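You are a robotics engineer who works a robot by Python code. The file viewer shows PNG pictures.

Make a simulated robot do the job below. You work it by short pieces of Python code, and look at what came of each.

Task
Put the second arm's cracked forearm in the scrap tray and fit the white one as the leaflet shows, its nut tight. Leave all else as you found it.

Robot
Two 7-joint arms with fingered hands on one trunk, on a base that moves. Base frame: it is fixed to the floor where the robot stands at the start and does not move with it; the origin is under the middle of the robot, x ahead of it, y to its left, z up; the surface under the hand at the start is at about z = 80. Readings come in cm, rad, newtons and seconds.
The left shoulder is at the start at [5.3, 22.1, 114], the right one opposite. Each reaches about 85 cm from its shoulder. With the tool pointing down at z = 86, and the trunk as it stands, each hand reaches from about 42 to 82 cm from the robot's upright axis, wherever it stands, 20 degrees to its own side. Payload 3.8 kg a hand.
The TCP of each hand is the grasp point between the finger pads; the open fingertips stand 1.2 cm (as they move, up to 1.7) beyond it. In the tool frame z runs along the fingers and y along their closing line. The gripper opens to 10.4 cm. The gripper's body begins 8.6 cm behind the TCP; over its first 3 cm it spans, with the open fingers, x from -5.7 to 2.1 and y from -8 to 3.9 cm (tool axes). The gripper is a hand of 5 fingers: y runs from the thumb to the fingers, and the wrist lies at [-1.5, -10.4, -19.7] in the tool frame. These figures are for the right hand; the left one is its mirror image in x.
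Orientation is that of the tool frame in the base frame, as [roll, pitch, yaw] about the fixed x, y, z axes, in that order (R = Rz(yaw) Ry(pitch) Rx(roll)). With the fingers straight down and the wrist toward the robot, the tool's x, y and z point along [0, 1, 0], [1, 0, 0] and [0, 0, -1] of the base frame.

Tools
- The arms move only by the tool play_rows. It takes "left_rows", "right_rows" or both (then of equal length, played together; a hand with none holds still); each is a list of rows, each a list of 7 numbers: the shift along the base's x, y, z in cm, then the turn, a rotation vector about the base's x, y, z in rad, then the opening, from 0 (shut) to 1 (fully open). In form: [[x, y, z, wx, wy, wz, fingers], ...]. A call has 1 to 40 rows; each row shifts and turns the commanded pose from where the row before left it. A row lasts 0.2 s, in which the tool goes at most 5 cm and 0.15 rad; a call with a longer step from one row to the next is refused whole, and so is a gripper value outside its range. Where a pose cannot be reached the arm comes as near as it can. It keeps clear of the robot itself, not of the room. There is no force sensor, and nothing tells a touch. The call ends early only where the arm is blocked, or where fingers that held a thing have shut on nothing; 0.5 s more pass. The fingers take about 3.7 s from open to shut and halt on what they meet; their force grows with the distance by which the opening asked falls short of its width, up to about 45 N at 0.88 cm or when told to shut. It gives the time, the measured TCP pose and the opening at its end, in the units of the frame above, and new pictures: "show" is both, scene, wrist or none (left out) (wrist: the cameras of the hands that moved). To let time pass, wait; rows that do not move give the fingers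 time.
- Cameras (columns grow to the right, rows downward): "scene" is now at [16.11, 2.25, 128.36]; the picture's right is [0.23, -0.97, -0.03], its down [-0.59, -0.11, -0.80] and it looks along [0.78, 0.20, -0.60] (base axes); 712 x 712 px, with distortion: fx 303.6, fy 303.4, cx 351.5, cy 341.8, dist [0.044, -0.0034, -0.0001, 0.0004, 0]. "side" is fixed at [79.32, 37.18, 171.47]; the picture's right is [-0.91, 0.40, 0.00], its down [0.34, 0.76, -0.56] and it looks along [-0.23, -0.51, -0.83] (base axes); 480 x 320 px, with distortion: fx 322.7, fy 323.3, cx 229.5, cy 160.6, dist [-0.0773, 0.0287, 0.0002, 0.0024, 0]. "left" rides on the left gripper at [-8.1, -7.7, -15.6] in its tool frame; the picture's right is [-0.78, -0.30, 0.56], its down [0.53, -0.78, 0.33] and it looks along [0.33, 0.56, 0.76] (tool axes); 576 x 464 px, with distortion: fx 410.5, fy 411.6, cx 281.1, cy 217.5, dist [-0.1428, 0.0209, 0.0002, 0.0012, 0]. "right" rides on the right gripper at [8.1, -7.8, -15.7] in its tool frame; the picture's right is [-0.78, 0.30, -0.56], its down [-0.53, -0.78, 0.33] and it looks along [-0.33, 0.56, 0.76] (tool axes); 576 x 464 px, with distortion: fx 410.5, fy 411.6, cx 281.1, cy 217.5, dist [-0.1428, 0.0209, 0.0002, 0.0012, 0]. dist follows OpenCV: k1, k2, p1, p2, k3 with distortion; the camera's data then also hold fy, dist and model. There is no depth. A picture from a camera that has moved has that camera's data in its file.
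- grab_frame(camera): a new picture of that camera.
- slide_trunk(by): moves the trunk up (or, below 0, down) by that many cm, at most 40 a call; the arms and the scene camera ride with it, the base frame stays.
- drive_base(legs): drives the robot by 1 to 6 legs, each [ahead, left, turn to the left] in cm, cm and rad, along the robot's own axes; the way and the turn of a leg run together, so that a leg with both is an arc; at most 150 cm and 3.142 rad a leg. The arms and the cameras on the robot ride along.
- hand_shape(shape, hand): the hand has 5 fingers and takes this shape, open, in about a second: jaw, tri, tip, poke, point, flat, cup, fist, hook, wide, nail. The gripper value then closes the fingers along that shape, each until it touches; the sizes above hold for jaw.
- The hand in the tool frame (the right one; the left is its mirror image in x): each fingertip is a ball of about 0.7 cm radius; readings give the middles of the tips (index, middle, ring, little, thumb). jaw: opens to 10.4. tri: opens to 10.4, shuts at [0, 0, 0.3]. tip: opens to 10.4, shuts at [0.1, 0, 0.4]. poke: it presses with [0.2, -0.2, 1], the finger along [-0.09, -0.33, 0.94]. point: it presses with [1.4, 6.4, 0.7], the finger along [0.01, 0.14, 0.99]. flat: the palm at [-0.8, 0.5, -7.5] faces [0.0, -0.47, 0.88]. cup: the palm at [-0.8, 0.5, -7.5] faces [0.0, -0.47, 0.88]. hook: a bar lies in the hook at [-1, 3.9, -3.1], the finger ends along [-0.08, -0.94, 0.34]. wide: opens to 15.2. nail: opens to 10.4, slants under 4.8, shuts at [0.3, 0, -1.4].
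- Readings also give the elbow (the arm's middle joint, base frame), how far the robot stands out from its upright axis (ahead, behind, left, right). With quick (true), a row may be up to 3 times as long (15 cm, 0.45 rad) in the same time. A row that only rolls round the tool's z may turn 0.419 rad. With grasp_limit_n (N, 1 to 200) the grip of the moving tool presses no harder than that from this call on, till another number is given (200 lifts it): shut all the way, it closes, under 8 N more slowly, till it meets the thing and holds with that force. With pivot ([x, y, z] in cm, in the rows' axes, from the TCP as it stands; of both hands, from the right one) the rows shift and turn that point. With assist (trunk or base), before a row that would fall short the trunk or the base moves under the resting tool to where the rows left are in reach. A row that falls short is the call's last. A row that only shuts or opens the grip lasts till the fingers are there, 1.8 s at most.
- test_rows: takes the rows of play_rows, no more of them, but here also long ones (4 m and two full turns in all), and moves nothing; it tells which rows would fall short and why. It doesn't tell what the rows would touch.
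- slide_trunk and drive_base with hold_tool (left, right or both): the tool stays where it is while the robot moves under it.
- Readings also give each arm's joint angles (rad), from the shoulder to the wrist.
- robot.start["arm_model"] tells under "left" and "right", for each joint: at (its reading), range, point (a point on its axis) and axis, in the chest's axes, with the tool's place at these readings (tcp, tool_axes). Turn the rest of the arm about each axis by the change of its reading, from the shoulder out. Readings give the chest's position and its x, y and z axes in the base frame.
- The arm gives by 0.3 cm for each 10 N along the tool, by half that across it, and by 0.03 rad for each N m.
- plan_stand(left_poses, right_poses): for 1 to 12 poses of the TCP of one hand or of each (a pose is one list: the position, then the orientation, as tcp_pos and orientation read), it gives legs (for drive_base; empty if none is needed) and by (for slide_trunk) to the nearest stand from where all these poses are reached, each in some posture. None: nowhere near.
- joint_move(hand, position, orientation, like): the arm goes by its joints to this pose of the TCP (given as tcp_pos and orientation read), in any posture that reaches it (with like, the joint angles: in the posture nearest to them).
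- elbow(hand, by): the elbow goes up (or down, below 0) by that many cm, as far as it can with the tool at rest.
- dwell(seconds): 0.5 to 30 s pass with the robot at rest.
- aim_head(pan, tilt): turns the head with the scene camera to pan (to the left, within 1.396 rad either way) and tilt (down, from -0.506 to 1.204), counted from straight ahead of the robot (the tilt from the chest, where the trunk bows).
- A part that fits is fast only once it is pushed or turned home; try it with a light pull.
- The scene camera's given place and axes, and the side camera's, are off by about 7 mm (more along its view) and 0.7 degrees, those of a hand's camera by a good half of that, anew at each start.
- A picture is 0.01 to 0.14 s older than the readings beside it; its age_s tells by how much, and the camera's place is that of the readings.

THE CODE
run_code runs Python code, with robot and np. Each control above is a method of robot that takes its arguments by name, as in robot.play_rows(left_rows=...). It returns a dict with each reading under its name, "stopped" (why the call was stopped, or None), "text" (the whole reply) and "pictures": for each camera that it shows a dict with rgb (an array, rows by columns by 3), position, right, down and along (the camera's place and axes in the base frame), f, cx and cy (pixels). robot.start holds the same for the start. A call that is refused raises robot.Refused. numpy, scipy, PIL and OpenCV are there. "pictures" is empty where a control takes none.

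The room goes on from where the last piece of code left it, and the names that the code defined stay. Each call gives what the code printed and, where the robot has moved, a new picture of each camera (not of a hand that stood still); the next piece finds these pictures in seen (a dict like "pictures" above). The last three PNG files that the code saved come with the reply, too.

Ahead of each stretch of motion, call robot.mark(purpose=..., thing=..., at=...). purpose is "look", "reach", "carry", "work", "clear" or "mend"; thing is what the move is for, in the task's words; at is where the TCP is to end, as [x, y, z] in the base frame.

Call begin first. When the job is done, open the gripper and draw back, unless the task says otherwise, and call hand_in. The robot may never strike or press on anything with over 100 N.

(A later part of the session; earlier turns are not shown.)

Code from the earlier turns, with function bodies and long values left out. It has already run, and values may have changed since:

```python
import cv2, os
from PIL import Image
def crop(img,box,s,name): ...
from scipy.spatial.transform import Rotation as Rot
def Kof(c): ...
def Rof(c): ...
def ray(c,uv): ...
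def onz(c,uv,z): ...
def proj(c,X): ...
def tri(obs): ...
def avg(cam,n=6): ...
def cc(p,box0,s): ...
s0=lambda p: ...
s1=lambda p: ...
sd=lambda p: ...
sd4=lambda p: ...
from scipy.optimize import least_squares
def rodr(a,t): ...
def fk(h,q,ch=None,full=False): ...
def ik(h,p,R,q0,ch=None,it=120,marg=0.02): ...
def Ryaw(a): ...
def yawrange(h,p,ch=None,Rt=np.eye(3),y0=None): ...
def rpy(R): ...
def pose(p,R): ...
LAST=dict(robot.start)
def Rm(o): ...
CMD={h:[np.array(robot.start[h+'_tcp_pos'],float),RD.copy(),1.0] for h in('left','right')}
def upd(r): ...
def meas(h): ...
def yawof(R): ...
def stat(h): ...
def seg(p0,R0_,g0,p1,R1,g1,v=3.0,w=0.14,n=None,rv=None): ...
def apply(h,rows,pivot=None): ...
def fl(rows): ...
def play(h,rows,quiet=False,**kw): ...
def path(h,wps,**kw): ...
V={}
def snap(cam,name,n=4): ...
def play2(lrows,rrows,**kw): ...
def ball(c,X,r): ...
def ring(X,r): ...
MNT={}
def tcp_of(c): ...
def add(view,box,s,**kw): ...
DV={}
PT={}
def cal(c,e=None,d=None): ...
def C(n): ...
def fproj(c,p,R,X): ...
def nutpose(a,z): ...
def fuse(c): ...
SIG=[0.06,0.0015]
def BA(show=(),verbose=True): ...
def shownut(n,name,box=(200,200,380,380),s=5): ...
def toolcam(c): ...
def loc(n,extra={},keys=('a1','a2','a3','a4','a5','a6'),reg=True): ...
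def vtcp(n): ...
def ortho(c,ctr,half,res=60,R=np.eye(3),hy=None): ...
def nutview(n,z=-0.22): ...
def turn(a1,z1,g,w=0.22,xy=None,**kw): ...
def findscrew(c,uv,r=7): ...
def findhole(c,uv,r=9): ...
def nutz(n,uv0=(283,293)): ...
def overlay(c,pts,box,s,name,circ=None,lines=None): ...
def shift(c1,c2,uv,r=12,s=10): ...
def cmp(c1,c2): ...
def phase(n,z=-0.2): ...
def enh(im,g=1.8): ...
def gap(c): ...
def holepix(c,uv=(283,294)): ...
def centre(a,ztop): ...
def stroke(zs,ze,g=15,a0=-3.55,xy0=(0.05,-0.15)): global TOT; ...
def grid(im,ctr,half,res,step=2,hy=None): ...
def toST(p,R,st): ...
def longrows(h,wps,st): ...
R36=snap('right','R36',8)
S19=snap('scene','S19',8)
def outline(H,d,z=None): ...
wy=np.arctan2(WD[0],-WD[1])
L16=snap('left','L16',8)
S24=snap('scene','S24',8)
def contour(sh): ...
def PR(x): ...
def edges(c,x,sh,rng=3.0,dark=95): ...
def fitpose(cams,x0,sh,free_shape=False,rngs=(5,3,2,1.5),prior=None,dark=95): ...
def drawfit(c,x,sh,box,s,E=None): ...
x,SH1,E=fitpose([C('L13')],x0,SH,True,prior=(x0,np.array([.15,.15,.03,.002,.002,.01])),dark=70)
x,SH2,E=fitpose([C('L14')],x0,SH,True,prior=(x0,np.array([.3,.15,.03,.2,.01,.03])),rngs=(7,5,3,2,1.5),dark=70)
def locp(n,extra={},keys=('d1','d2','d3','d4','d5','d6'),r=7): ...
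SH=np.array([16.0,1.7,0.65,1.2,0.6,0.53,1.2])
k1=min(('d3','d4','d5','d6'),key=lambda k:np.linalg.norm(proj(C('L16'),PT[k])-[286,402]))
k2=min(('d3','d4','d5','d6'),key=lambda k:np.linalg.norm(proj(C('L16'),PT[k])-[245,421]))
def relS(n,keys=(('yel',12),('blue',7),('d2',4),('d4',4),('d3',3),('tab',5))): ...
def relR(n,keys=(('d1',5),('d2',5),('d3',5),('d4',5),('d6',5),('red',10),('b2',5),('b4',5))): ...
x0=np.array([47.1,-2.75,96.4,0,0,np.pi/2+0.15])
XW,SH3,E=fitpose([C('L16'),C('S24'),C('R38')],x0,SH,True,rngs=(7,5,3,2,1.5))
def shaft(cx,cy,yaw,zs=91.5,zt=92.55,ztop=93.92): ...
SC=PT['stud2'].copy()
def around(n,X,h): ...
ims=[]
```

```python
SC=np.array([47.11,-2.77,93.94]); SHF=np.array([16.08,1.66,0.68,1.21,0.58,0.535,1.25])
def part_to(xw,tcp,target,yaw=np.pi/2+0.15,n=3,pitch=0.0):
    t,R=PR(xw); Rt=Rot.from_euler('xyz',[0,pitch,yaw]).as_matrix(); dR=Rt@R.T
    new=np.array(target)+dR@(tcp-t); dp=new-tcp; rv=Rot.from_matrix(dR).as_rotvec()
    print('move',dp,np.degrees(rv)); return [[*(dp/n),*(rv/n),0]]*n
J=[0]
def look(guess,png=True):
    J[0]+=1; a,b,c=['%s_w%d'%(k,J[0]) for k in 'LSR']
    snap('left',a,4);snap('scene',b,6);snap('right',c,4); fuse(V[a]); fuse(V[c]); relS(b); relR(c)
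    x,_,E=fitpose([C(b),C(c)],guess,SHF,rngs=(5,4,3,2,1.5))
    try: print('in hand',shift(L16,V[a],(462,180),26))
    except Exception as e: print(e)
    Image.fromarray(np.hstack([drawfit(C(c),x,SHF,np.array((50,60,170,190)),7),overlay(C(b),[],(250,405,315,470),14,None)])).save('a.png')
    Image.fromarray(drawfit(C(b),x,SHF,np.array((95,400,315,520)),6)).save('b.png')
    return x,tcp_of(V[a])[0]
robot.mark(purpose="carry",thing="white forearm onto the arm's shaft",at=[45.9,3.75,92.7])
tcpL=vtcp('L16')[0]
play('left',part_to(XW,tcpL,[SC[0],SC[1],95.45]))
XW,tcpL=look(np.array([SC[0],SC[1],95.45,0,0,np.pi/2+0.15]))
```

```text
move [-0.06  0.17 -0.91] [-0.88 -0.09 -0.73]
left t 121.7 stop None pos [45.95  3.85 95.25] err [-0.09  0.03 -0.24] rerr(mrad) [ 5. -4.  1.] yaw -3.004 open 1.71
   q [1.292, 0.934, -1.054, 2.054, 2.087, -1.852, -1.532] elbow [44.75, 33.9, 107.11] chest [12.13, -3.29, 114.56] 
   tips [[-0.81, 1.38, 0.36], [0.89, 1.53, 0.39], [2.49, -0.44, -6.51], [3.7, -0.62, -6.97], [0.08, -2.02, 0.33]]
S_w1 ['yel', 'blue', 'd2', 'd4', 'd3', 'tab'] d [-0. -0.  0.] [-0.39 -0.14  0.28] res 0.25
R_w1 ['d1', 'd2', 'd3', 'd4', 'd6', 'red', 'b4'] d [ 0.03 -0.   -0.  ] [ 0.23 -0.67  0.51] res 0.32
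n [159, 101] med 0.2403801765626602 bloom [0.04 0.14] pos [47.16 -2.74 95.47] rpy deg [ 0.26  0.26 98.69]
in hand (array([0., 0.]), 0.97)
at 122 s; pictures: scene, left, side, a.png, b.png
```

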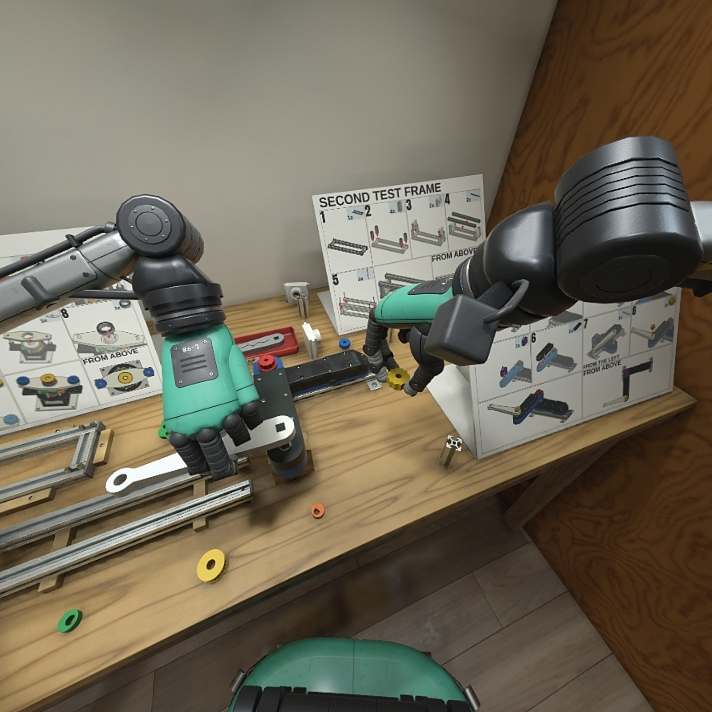

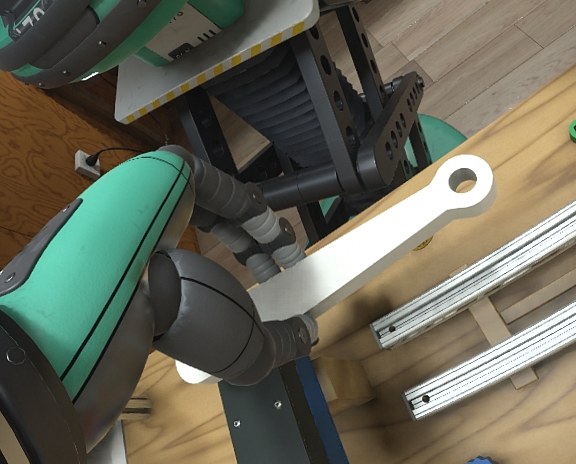

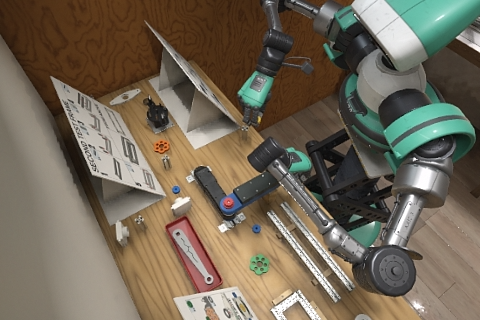

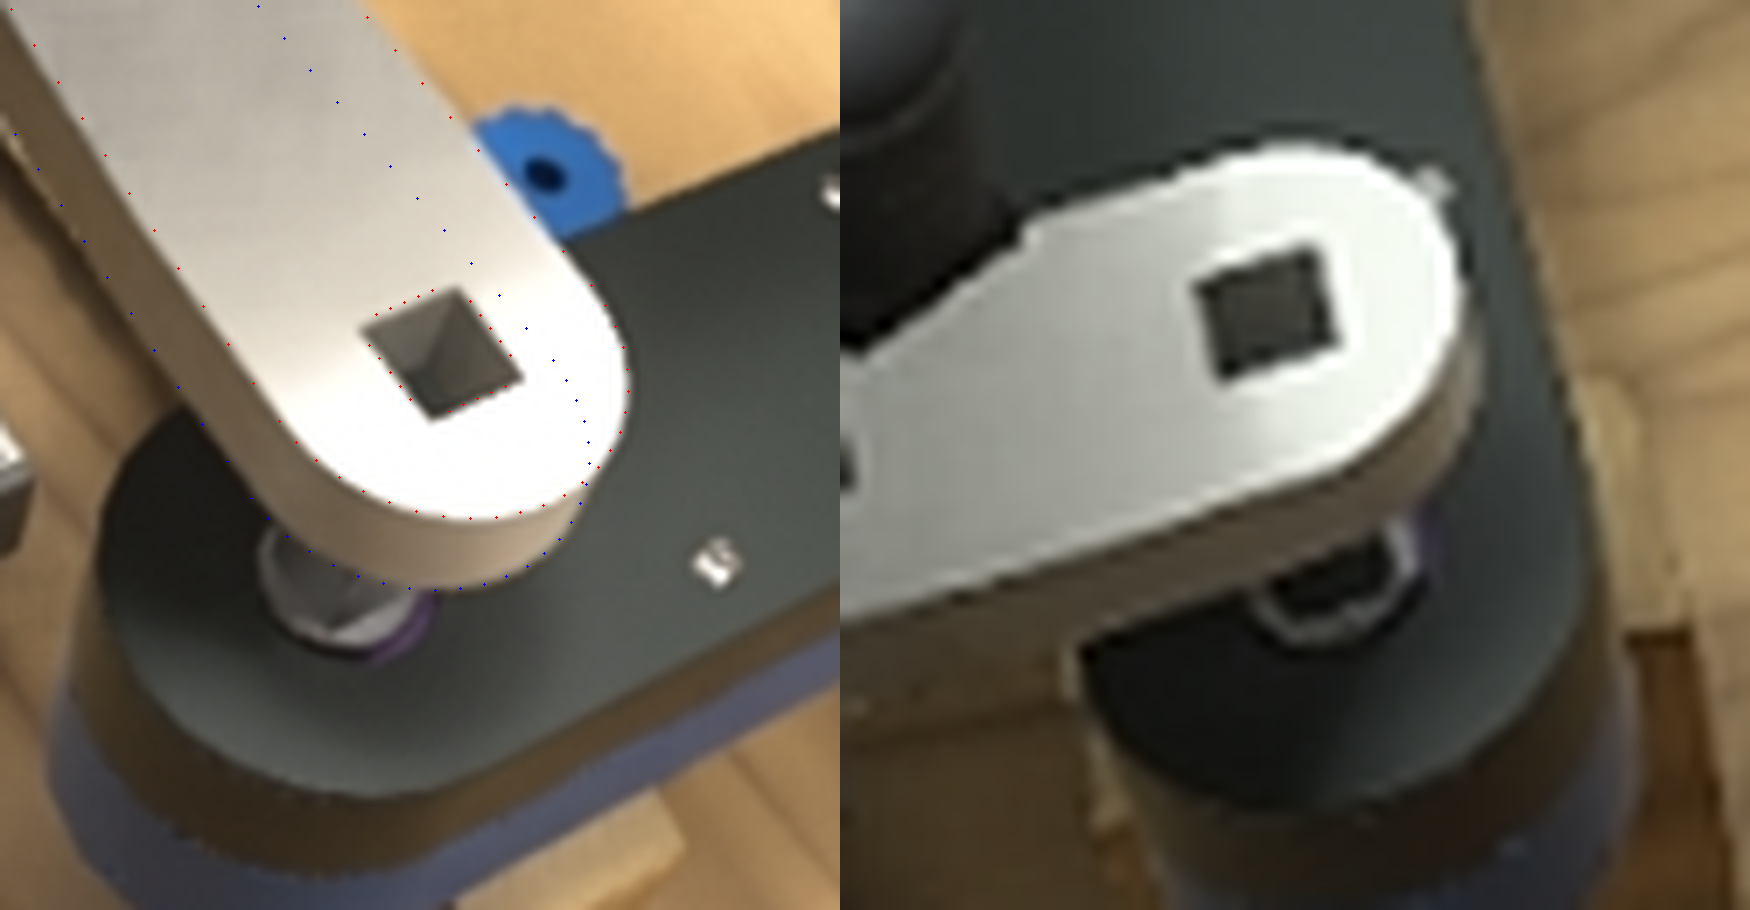

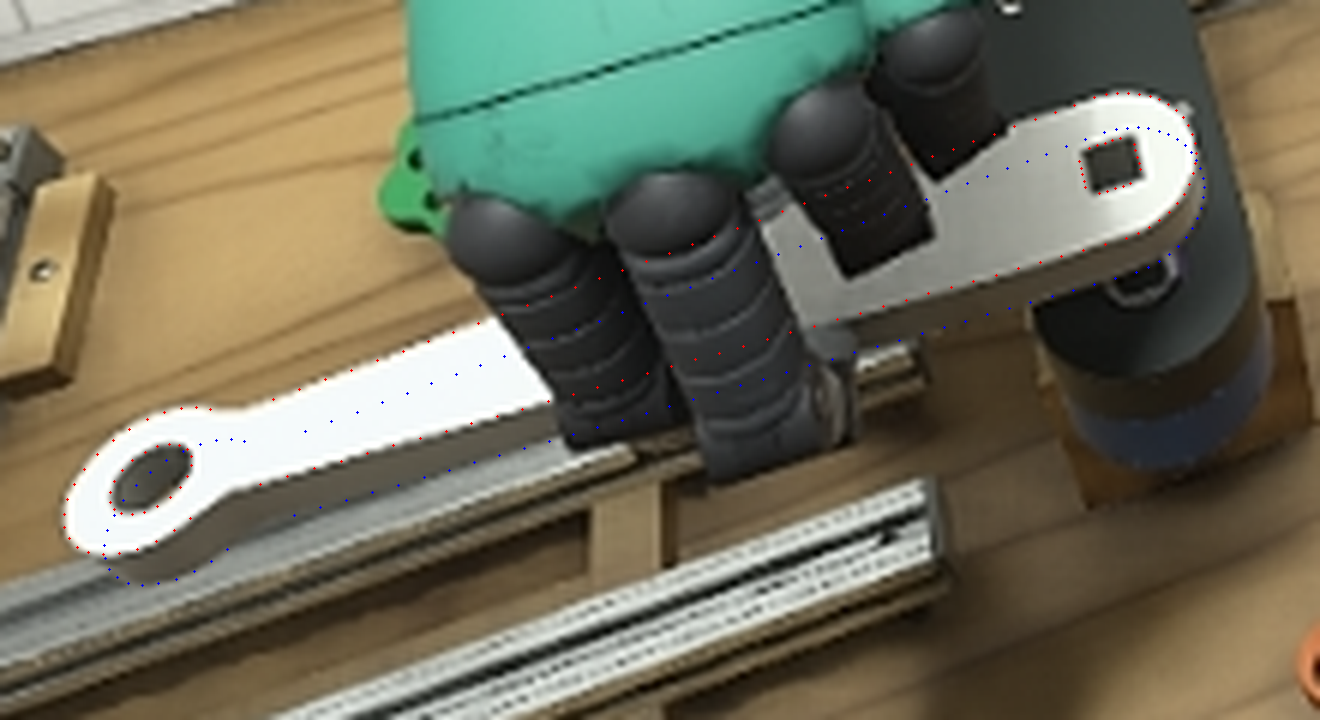

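```python
play('left',[[-0.01,-0.005,-0.33,0,0,0,0]]*4)
XW,tcpL=look(np.array([SC[0],SC[1],94.15,0,0,np.pi/2+0.15]))
```

```text
left t 123.0 stop None pos [45.87  3.93 94.18] err [-0.13  0.13  0.01] rerr(mrad) [ 3. -4.  2.] yaw -3.003 open 1.71
   q [1.267, 0.939, -1.065, 2.054, 2.058, -1.838, -1.553] elbow [44.22, 33.85, 106.7] chest [12.13, -3.29, 114.56] 
   tips [[-0.81, 1.38, 0.36], [0.89, 1.53, 0.39], [2.49, -0.44, -6.51], [3.7, -0.62, -6.97], [0.08, -2.02, 0.33]]
S_w2 ['yel', 'blue', 'd2', 'd4', 'tab'] d [-0. -0.  0.] [-0.32 -0.22  0.3 ] res 0.09
R_w2 ['d1', 'd2', 'd3', 'd4', 'd6', 'red', 'b4'] d [ 0.03 -0.   -0.  ] [ 0.24 -0.64  0.5 ] res 0.32
n [157, 102] med 0.20559247132611833 bloom [0.05 0.06] pos [47.24 -2.68 94.2 ] rpy deg [-0.05  0.16 98.72]
in hand (array([0., 0.]), 0.97)
at 123 s; pictures: scene, left, side, a.png, b.png
```

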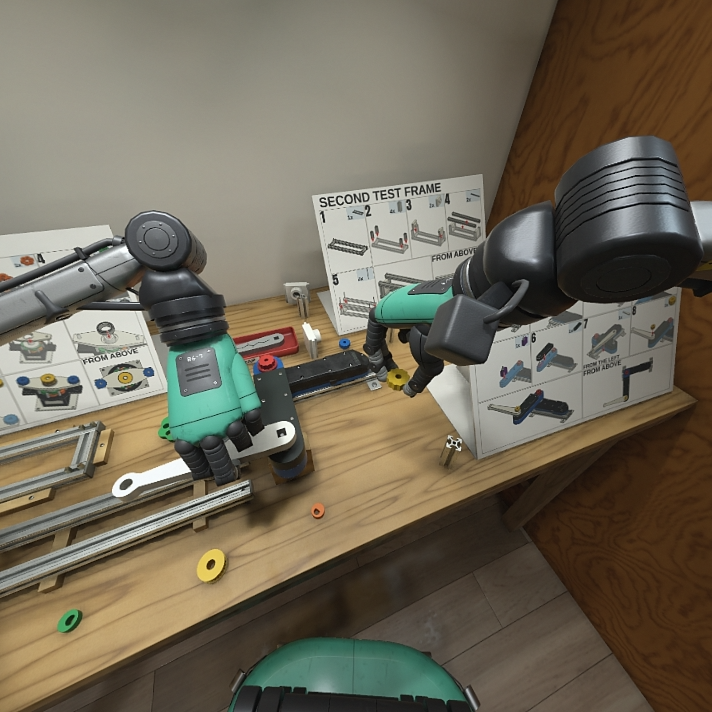

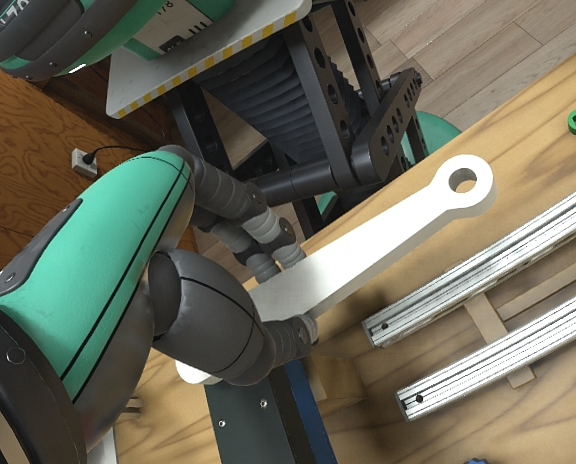

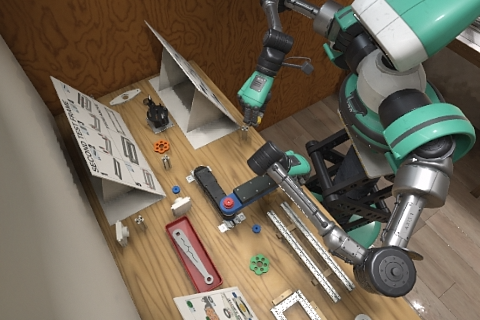

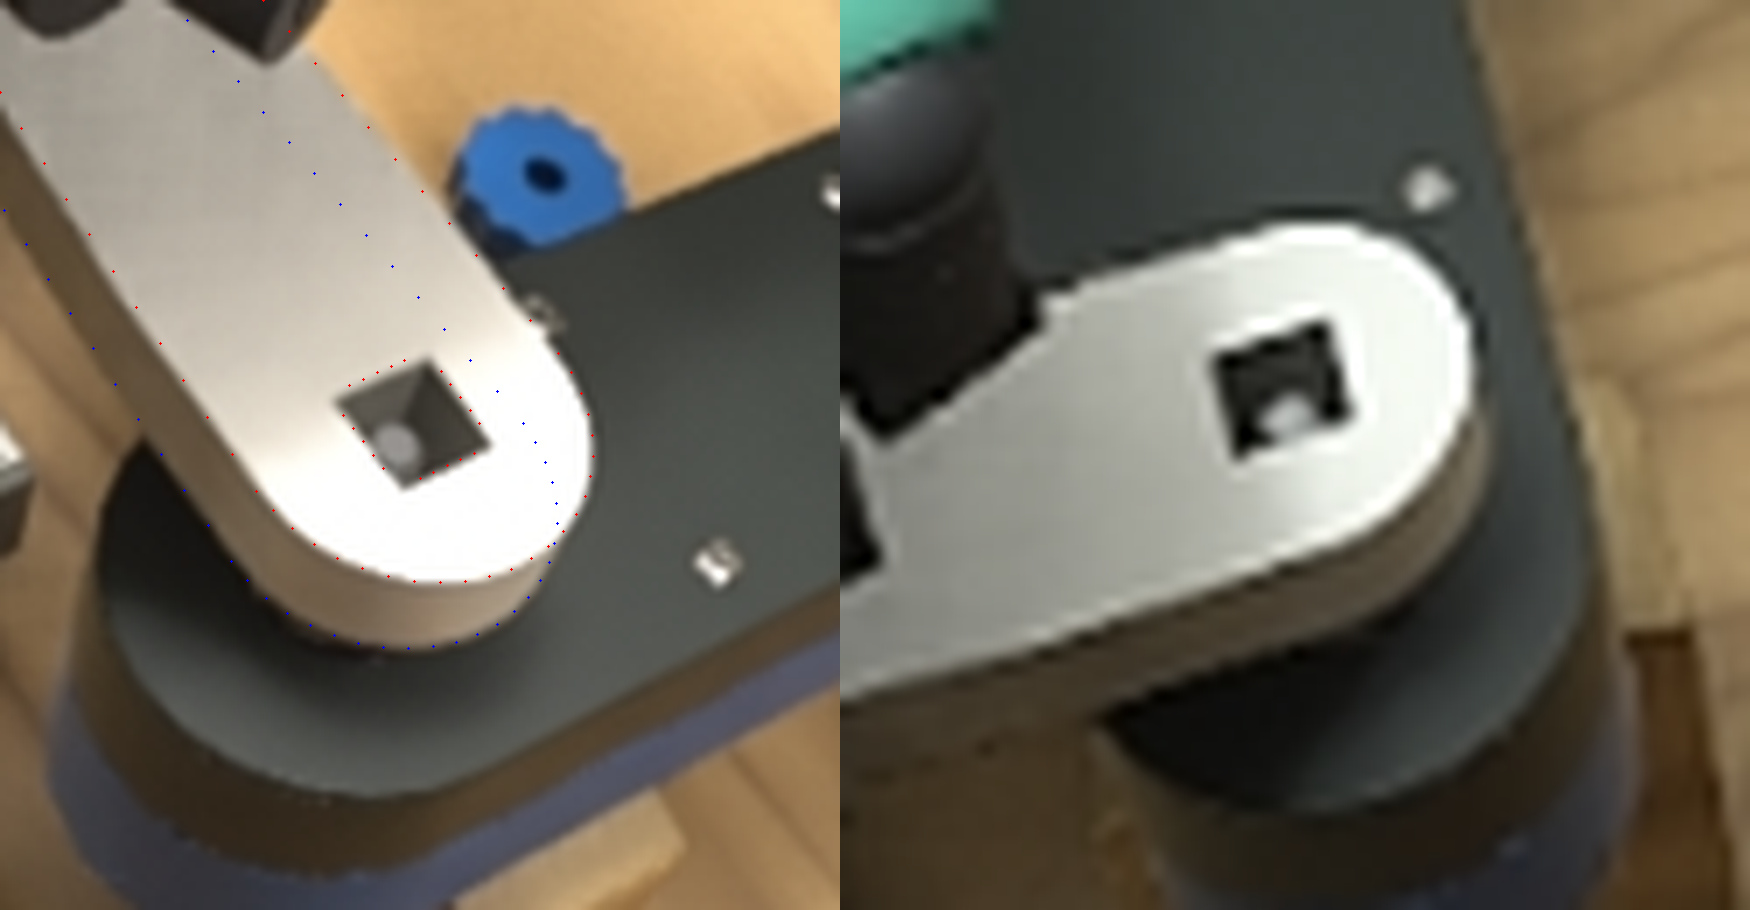

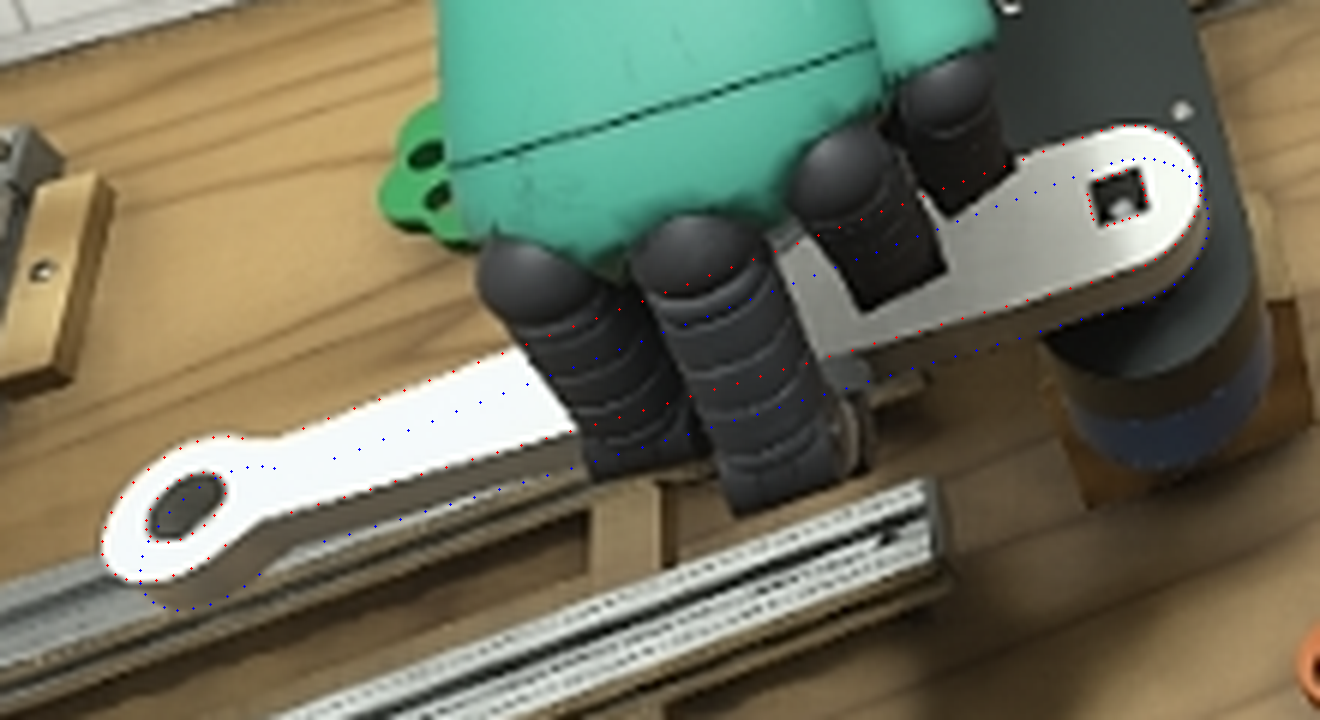

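```python
def locL(a):
    c=C(a); ob={}
    for k in('d5','d6','d3','d4'):
        q=findscrew(c,proj(c,PT[k]),9)
        if q is not None: q=findscrew(c,q)
        if q is not None: ob[k]=q
    locp(a,ob,keys=())
for j in(1,2):
    a,b,c=['%s_w%d'%(k,j) for k in 'LSR']; locL(a); print(tcp_of(V[a])[0],vtcp(a)[0])
    g=XW.copy(); g[2]=[95.45,94.2][j-1]
    x,_,E=fitpose([C(a),C(b),C(c)],g,SHF,rngs=(5,4,3,2,1.5))
    t,R=PR(x); p,Rt=vtcp(a); print('hole in tool',Rt.T@(t-p))
```

```text
L_w1 ['d5'] d [ 0.04 -0.05  0.03] [-0.8  -0.44  0.4 ] res 0.09
[45.91  3.78 95.36] [45.96  3.72 95.39]
n [124, 158, 104] med 0.27063148160610717 bloom [0.04 0.02 0.21] pos [47.15 -2.72 95.46] rpy deg [-0.18  0.06 98.81]
hole in tool [ 6.54 -0.29  0.  ]
L_w2 ['d5'] d [ 0.13 -0.01 -0.  ] [-0.17 -1.13  0.83] res 0.16
[45.86  3.78 94.1 ] [46.02  3.76 94.1 ]
n [127, 156, 105] med 0.2689027930959454 bloom [0.02 0.02 0.13] pos [47.22 -2.67 94.2 ] rpy deg [-0.2   0.04 98.76]
hole in tool [ 6.54 -0.3  -0.02]
at 123 s; pictures: none, as the robot has not moved
```

```python
play('left',[[-0.07,-0.06,-0.06,0,0,0,0]]*2+[[0,0,-0.17,0,0,0,0]]*3)
XW,tcpL=look(np.array([SC[0],SC[1],93.6,0,0,np.pi/2+0.15]))
```

```text
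left t 124.4 stop None pos [45.8   3.73 93.43] err [-0.06  0.05 -0.11] rerr(mrad) [ 5. -2.  1.] yaw -3.003 open 1.75
   q [1.255, 0.937, -1.07, 2.058, 2.044, -1.829, -1.557] elbow [44.24, 34.18, 106.28] chest [12.14, -3.29, 114.56] 
   tips [[-0.81, 1.38, 0.36], [0.89, 1.53, 0.39], [2.49, -0.44, -6.51], [3.7, -0.62, -6.97], [0.08, -2.02, 0.33]]
S_w3 ['yel', 'blue', 'd2', 'd4', 'tab'] d [-0. -0.  0.] [-0.33 -0.15  0.32] res 0.09
R_w3 ['d1', 'd2', 'd3', 'd4', 'd6', 'red', 'b4'] d [ 0.02 -0.04 -0.01] [-0.37 -0.65  0.02] res 0.34
n [150, 103] med 0.2165098809341411 bloom [0.01 0.13] pos [47.01 -2.78 93.64] rpy deg [ 0.64  0.46 98.18]
in hand (array([3.2, 2. ]), 0.97)
at 125 s; pictures: scene, left, side, a.png, b.png
```

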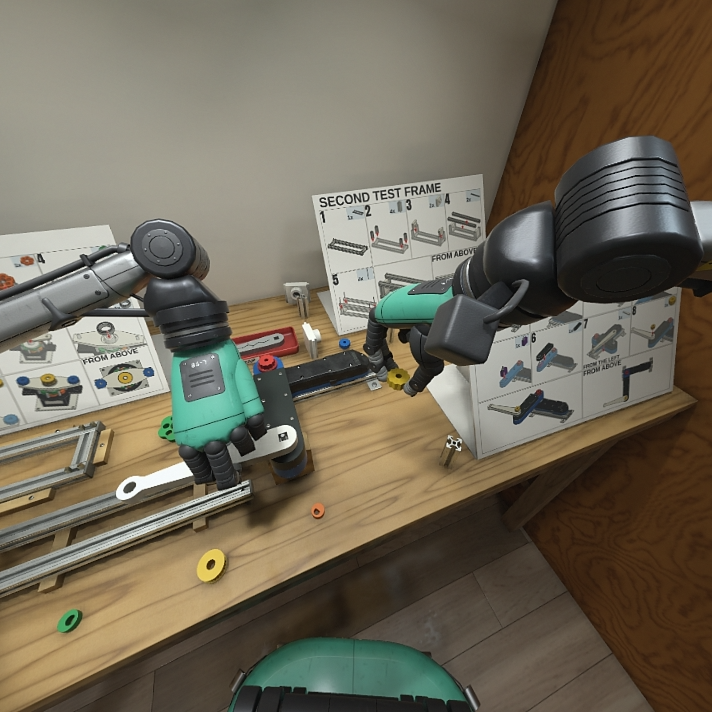

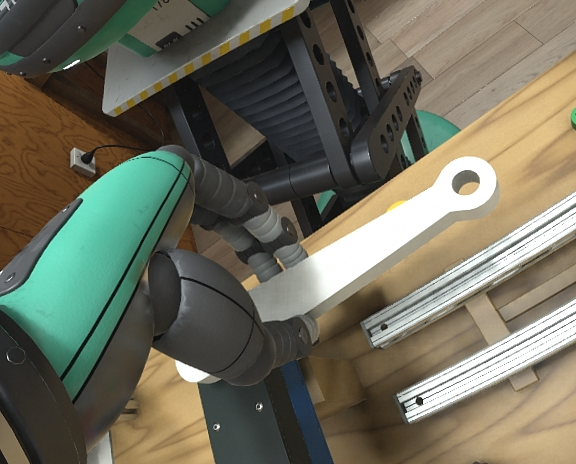

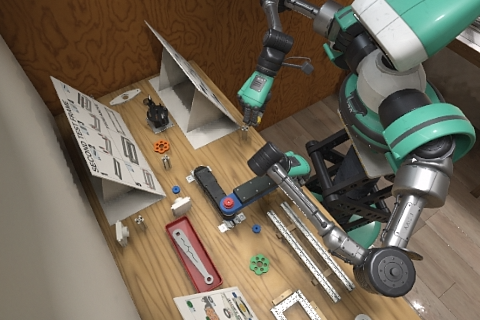

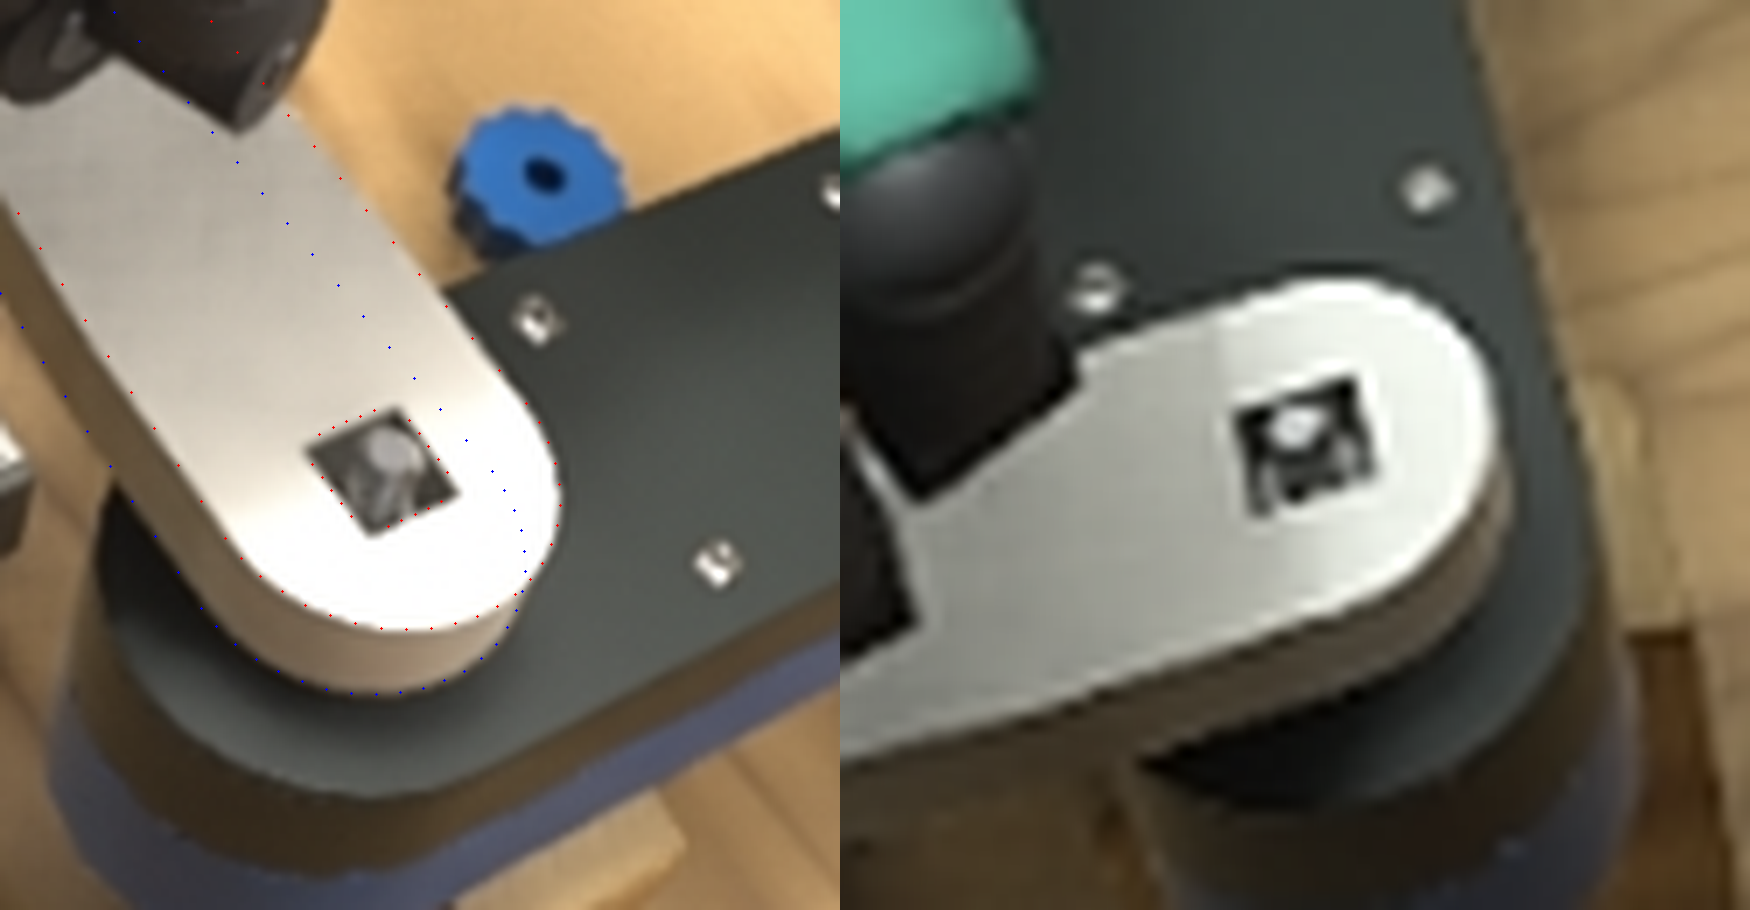

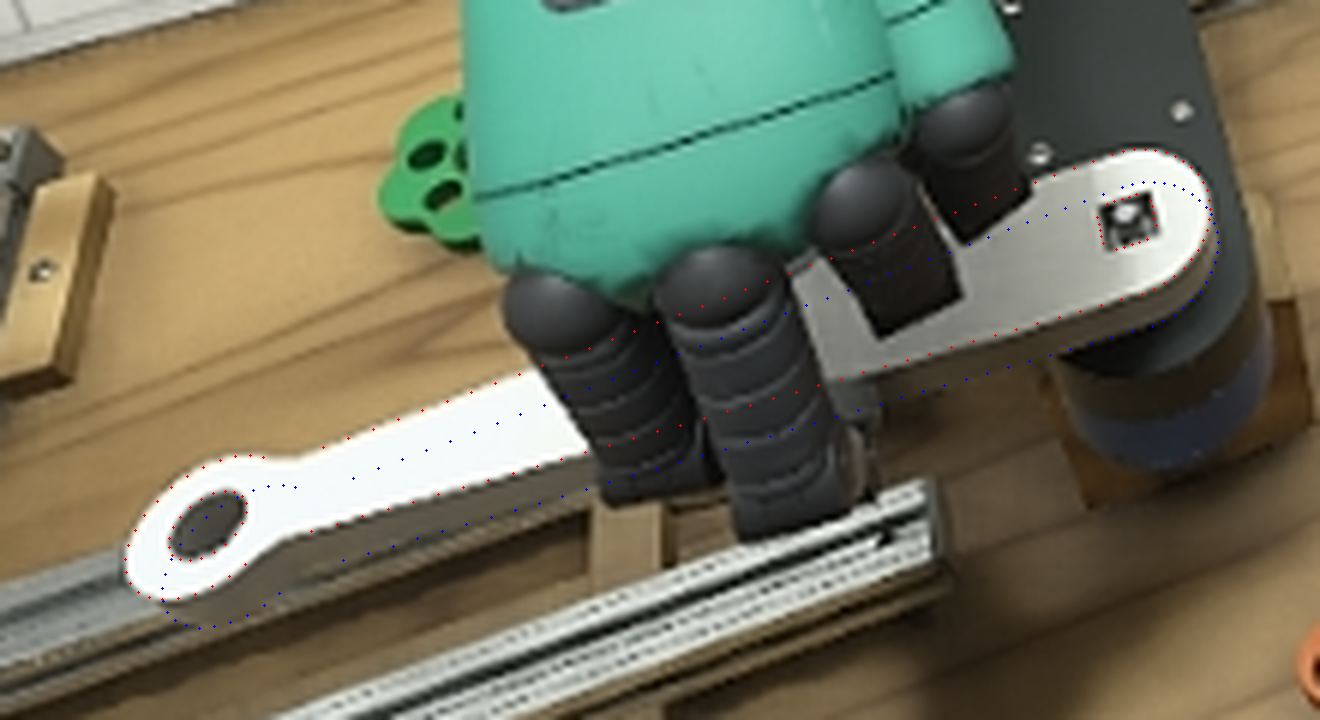

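```python
robot.mark(purpose="work",thing="white forearm (press home on its square)",at=[45.85,3.72,92.6])
play('left',[[0.01,0,-0.2,0,0,0,0]]*4)
XW,tcpL=look(np.array([SC[0],SC[1],92.85,0,0,np.pi/2+0.15]))
```

```text
left t 125.6 stop None pos [45.79  3.74 92.63] err [-0.11  0.06 -0.11] rerr(mrad) [ 3. -4.  2.] yaw -3.003 open 1.73
   q [1.239, 0.939, -1.079, 2.056, 2.025, -1.817, -1.571] elbow [44.48, 33.79, 106.2] chest [12.14, -3.28, 114.56] 
   tips [[-0.84, 1.42, 0.41], [0.75, 1.54, 0.42], [2.49, -0.44, -6.51], [3.7, -0.62, -6.97], [0.12, -2.11, 0.3]]
S_w4 ['yel', 'blue', 'd2', 'd4', 'tab'] d [-0. -0.  0.] [-0.39 -0.25  0.37] res 0.18
R_w4 ['d1', 'd2', 'd3', 'd4', 'd6', 'red', 'b4'] d [ 0.03 -0.04 -0.01] [-0.4  -0.69  0.19] res 0.43
n [146, 95] med 0.19711957137048558 bloom [0.08 0.13] pos [47.07 -2.71 92.86] rpy deg [ 1.06  1.28 98.16]
in hand (array([4.6, 3. ]), 0.97)
at 126 s; pictures: scene, left, side, a.png, b.png
```

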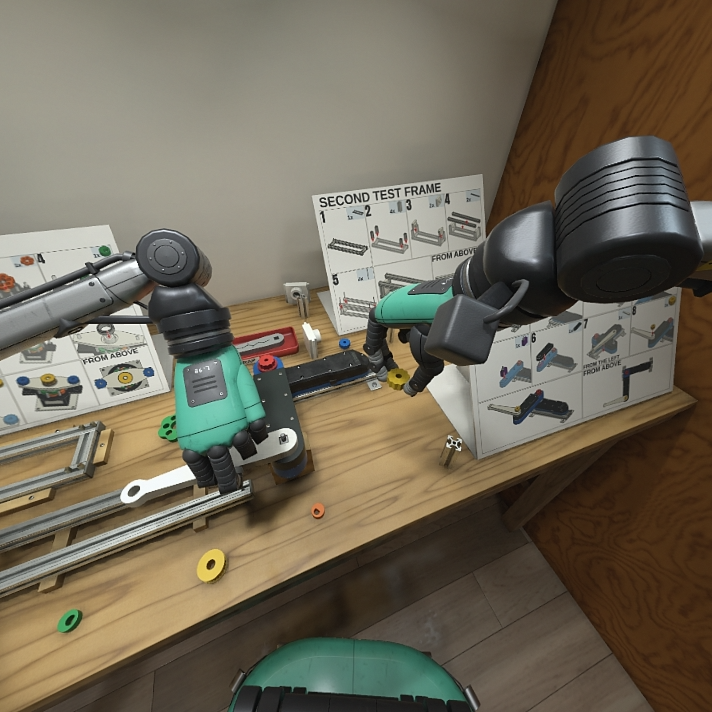

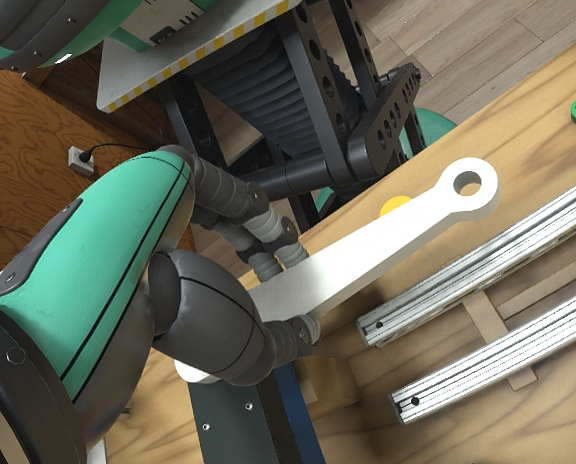

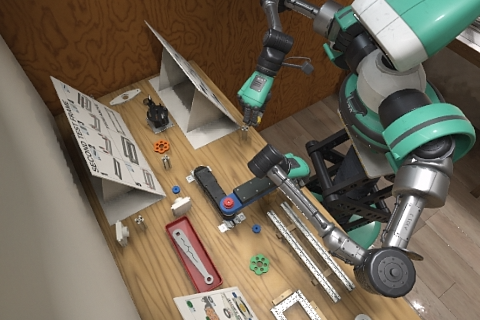

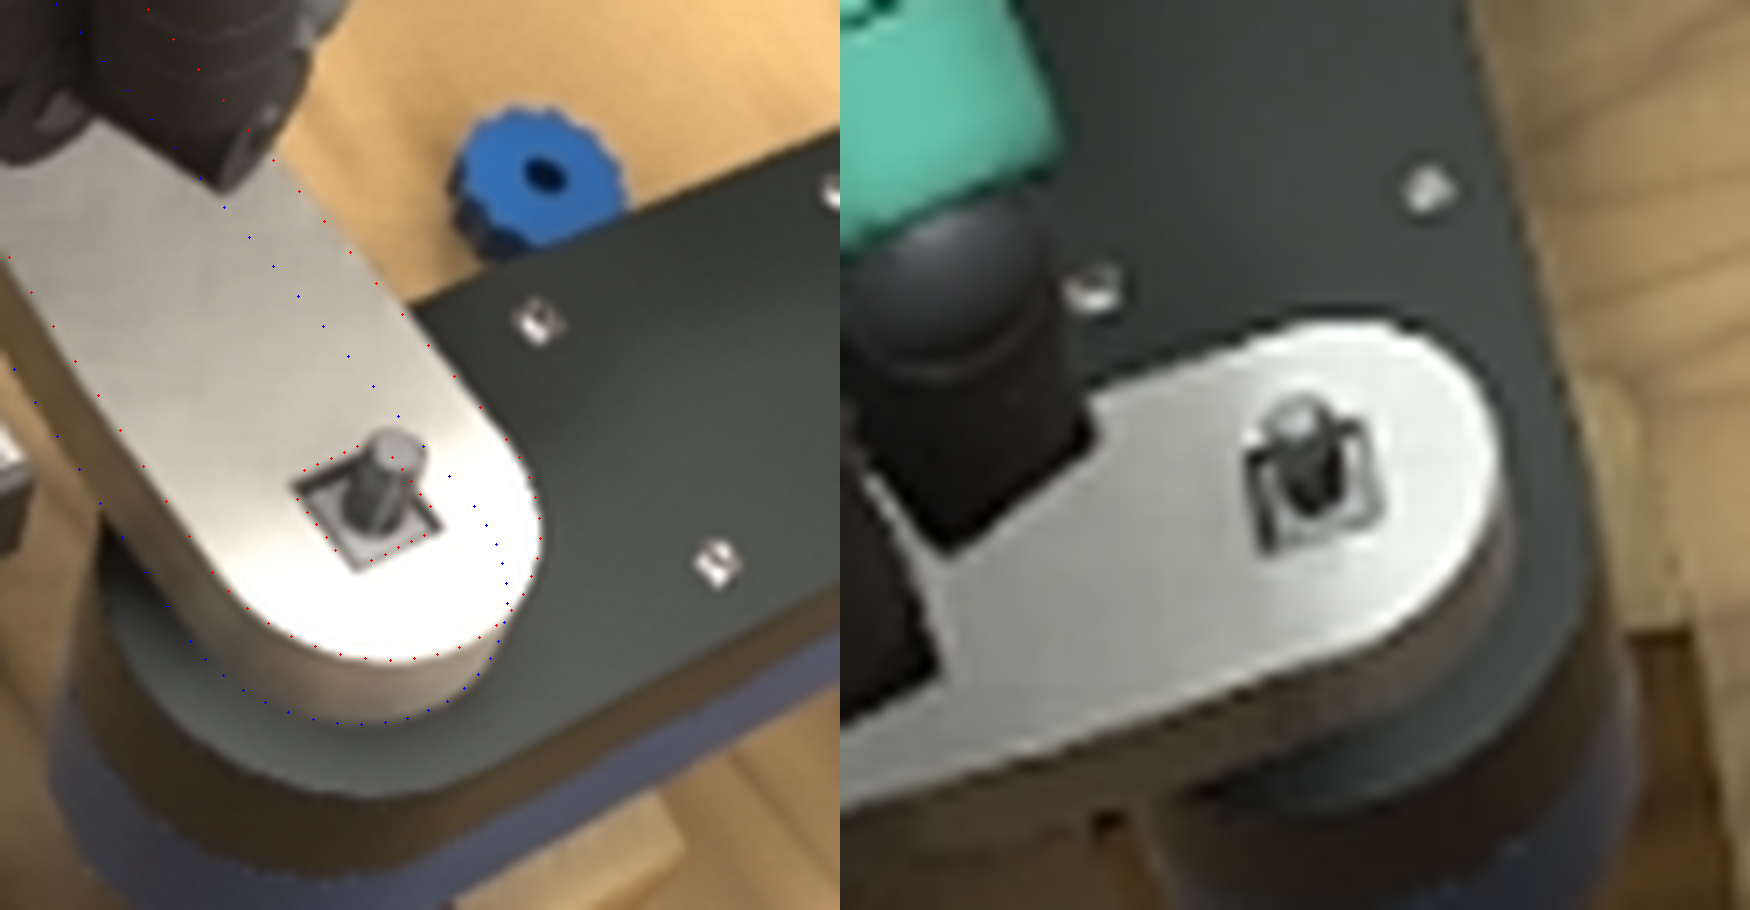

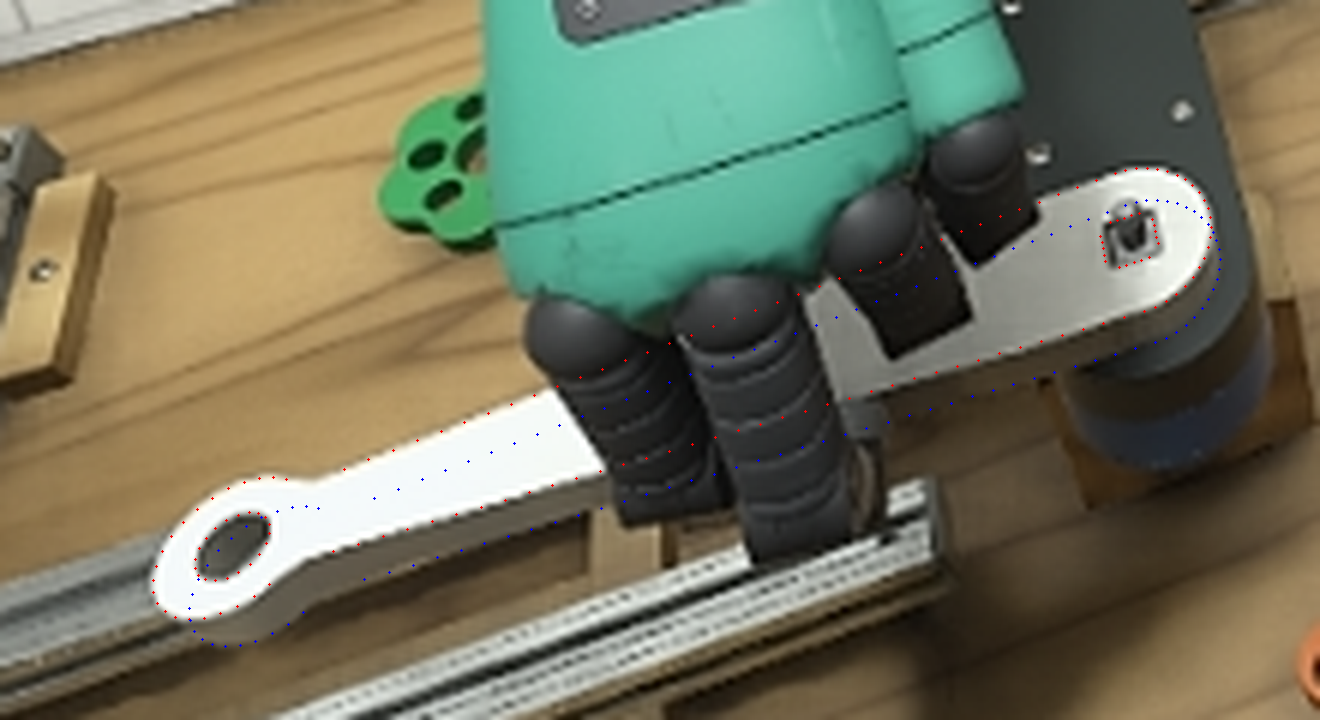

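```python
robot.mark(purpose="clear",thing="white forearm",at=[56,21,99])
play('left',[[0]*6+[0.42]])
XW,tcpL=look(np.array([SC[0],SC[1]+0.1,93.0,0,0.08,np.pi/2+0.15]))
CHN=[np.array(LAST['chest position']),np.array(LAST['chest axes']).T]
def camat(h,p,R):
    c=dict(V['L16' if h=='left' else 'R36']); c['position']=np.array(p)+R@MNT[h][0]; c['right'],c['down'],c['along']=(R@MNT[h][1]).T; return cal(c)
for p,a,tl in(([56,21,99],-1.3,0.45),([57,21,99],-1.6,0.45),([58,20,99],-1.8,0.4),([57,22,98],-1.6,0.6)):
    R=Ryaw(a)@rodr([1,0,0],-tl); c=camat('left',p,R); d=SC-c['position']
    rows=path('left',[(CMD['left'][0]+[0,0,4],None,None),(p,R,None)])
    print(p,a,tl,'cam',c['position'],'px',proj(c,SC),'elev %.0f'%np.degrees(np.arcsin(-d[2]/np.linalg.norm(d))),robot.test_rows(left_rows=fl(rows))['text'].split('\n')[0])
    q,e=ik('left',np.array(p,float),R,LAST['left_joint angles'],CHN); print('  ',q,e,fk('left',q,CHN,True)[2][[3,5]].ravel())
print('T handle',tri([(C('S0'),(124,325)),(C('S16'),(15,306))]))
```

```text
left t 127.3 stop None pos [45.77  3.73 92.66] err [-0.13  0.05 -0.08] rerr(mrad) [ 3. -4.  2.] yaw -3.003 open 4.26
   q [1.239, 0.939, -1.079, 2.056, 2.025, -1.819, -1.571] elbow [44.48, 33.79, 106.2] chest [12.13, -3.29, 114.56] 
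   tips [[-0.99, 2.83, 0.38], [0.9, 2.94, 0.48], [2.48, -0.76, -5.58], [3.58, -0.79, -6.3], [0.0, -2.93, 0.33]]
S_w5 ['yel', 'blue', 'd2', 'd4', 'tab'] d [-0.   -0.   -0.01] [-0.33 -0.2   0.32] res 0.20
R_w5 ['d1', 'd2', 'd3', 'd4', 'd6', 'red', 'b4'] d [ 0.03 -0.05 -0.02] [-0.4  -0.69 -0.03] res 0.61
n [149, 99] med 0.19004962679549575 bloom [0.02 0.  ] pos [47.09 -2.62 92.88] rpy deg [-0.53  5.01 98.52]
in hand (array([10., 10.]), 0.83)
[56, 21, 99] -1.3 0.45 cam [ 44.02  32.9  110.28] px [445.94  73.84] elev 25 every row is in reach
   [ 1.18  1.99 -1.23  2.03  2.84 -0.94 -1.52] 0 [ 21.36  45.93 119.56  52.64  38.72 112.22]
[57, 21, 99] -1.6 0.45 cam [ 49.08  35.91 110.28] px [382.26 100.73] elev 23 every row is in reach
   [ 0.95  1.79 -0.97  1.79  2.81 -1.25 -1.62] 0 [ 27.27  45.63 117.87  59.01  38.94 112.22]
[58, 20, 99] -1.8 0.4 cam [ 53.06  35.62 111.  ] px [342.48 111.78] elev 24 every row is in reach
   [ 0.99  1.58 -0.87  1.67  2.62 -1.46 -1.54] 0 [ 31.51  44.7  114.09  63.38  36.51 113.1 ]
[57, 22, 98] -1.6 0.6 cam [ 49.12  38.43 106.96] px [395.88 120.93] elev 18 every row is in reach
   [ 1.6   1.74 -1.62  1.71  2.84 -1.33 -1.68] 0 [ 26.92  45.96 114.07  59.07  41.7  108.38]
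T handle (array([52.14, 52.05, 99.1 ]), [array([ 0.4, -0.3]), array([-0.5,  0.4])])
at 127 s; pictures: scene, left, side, a.png, b.png
```

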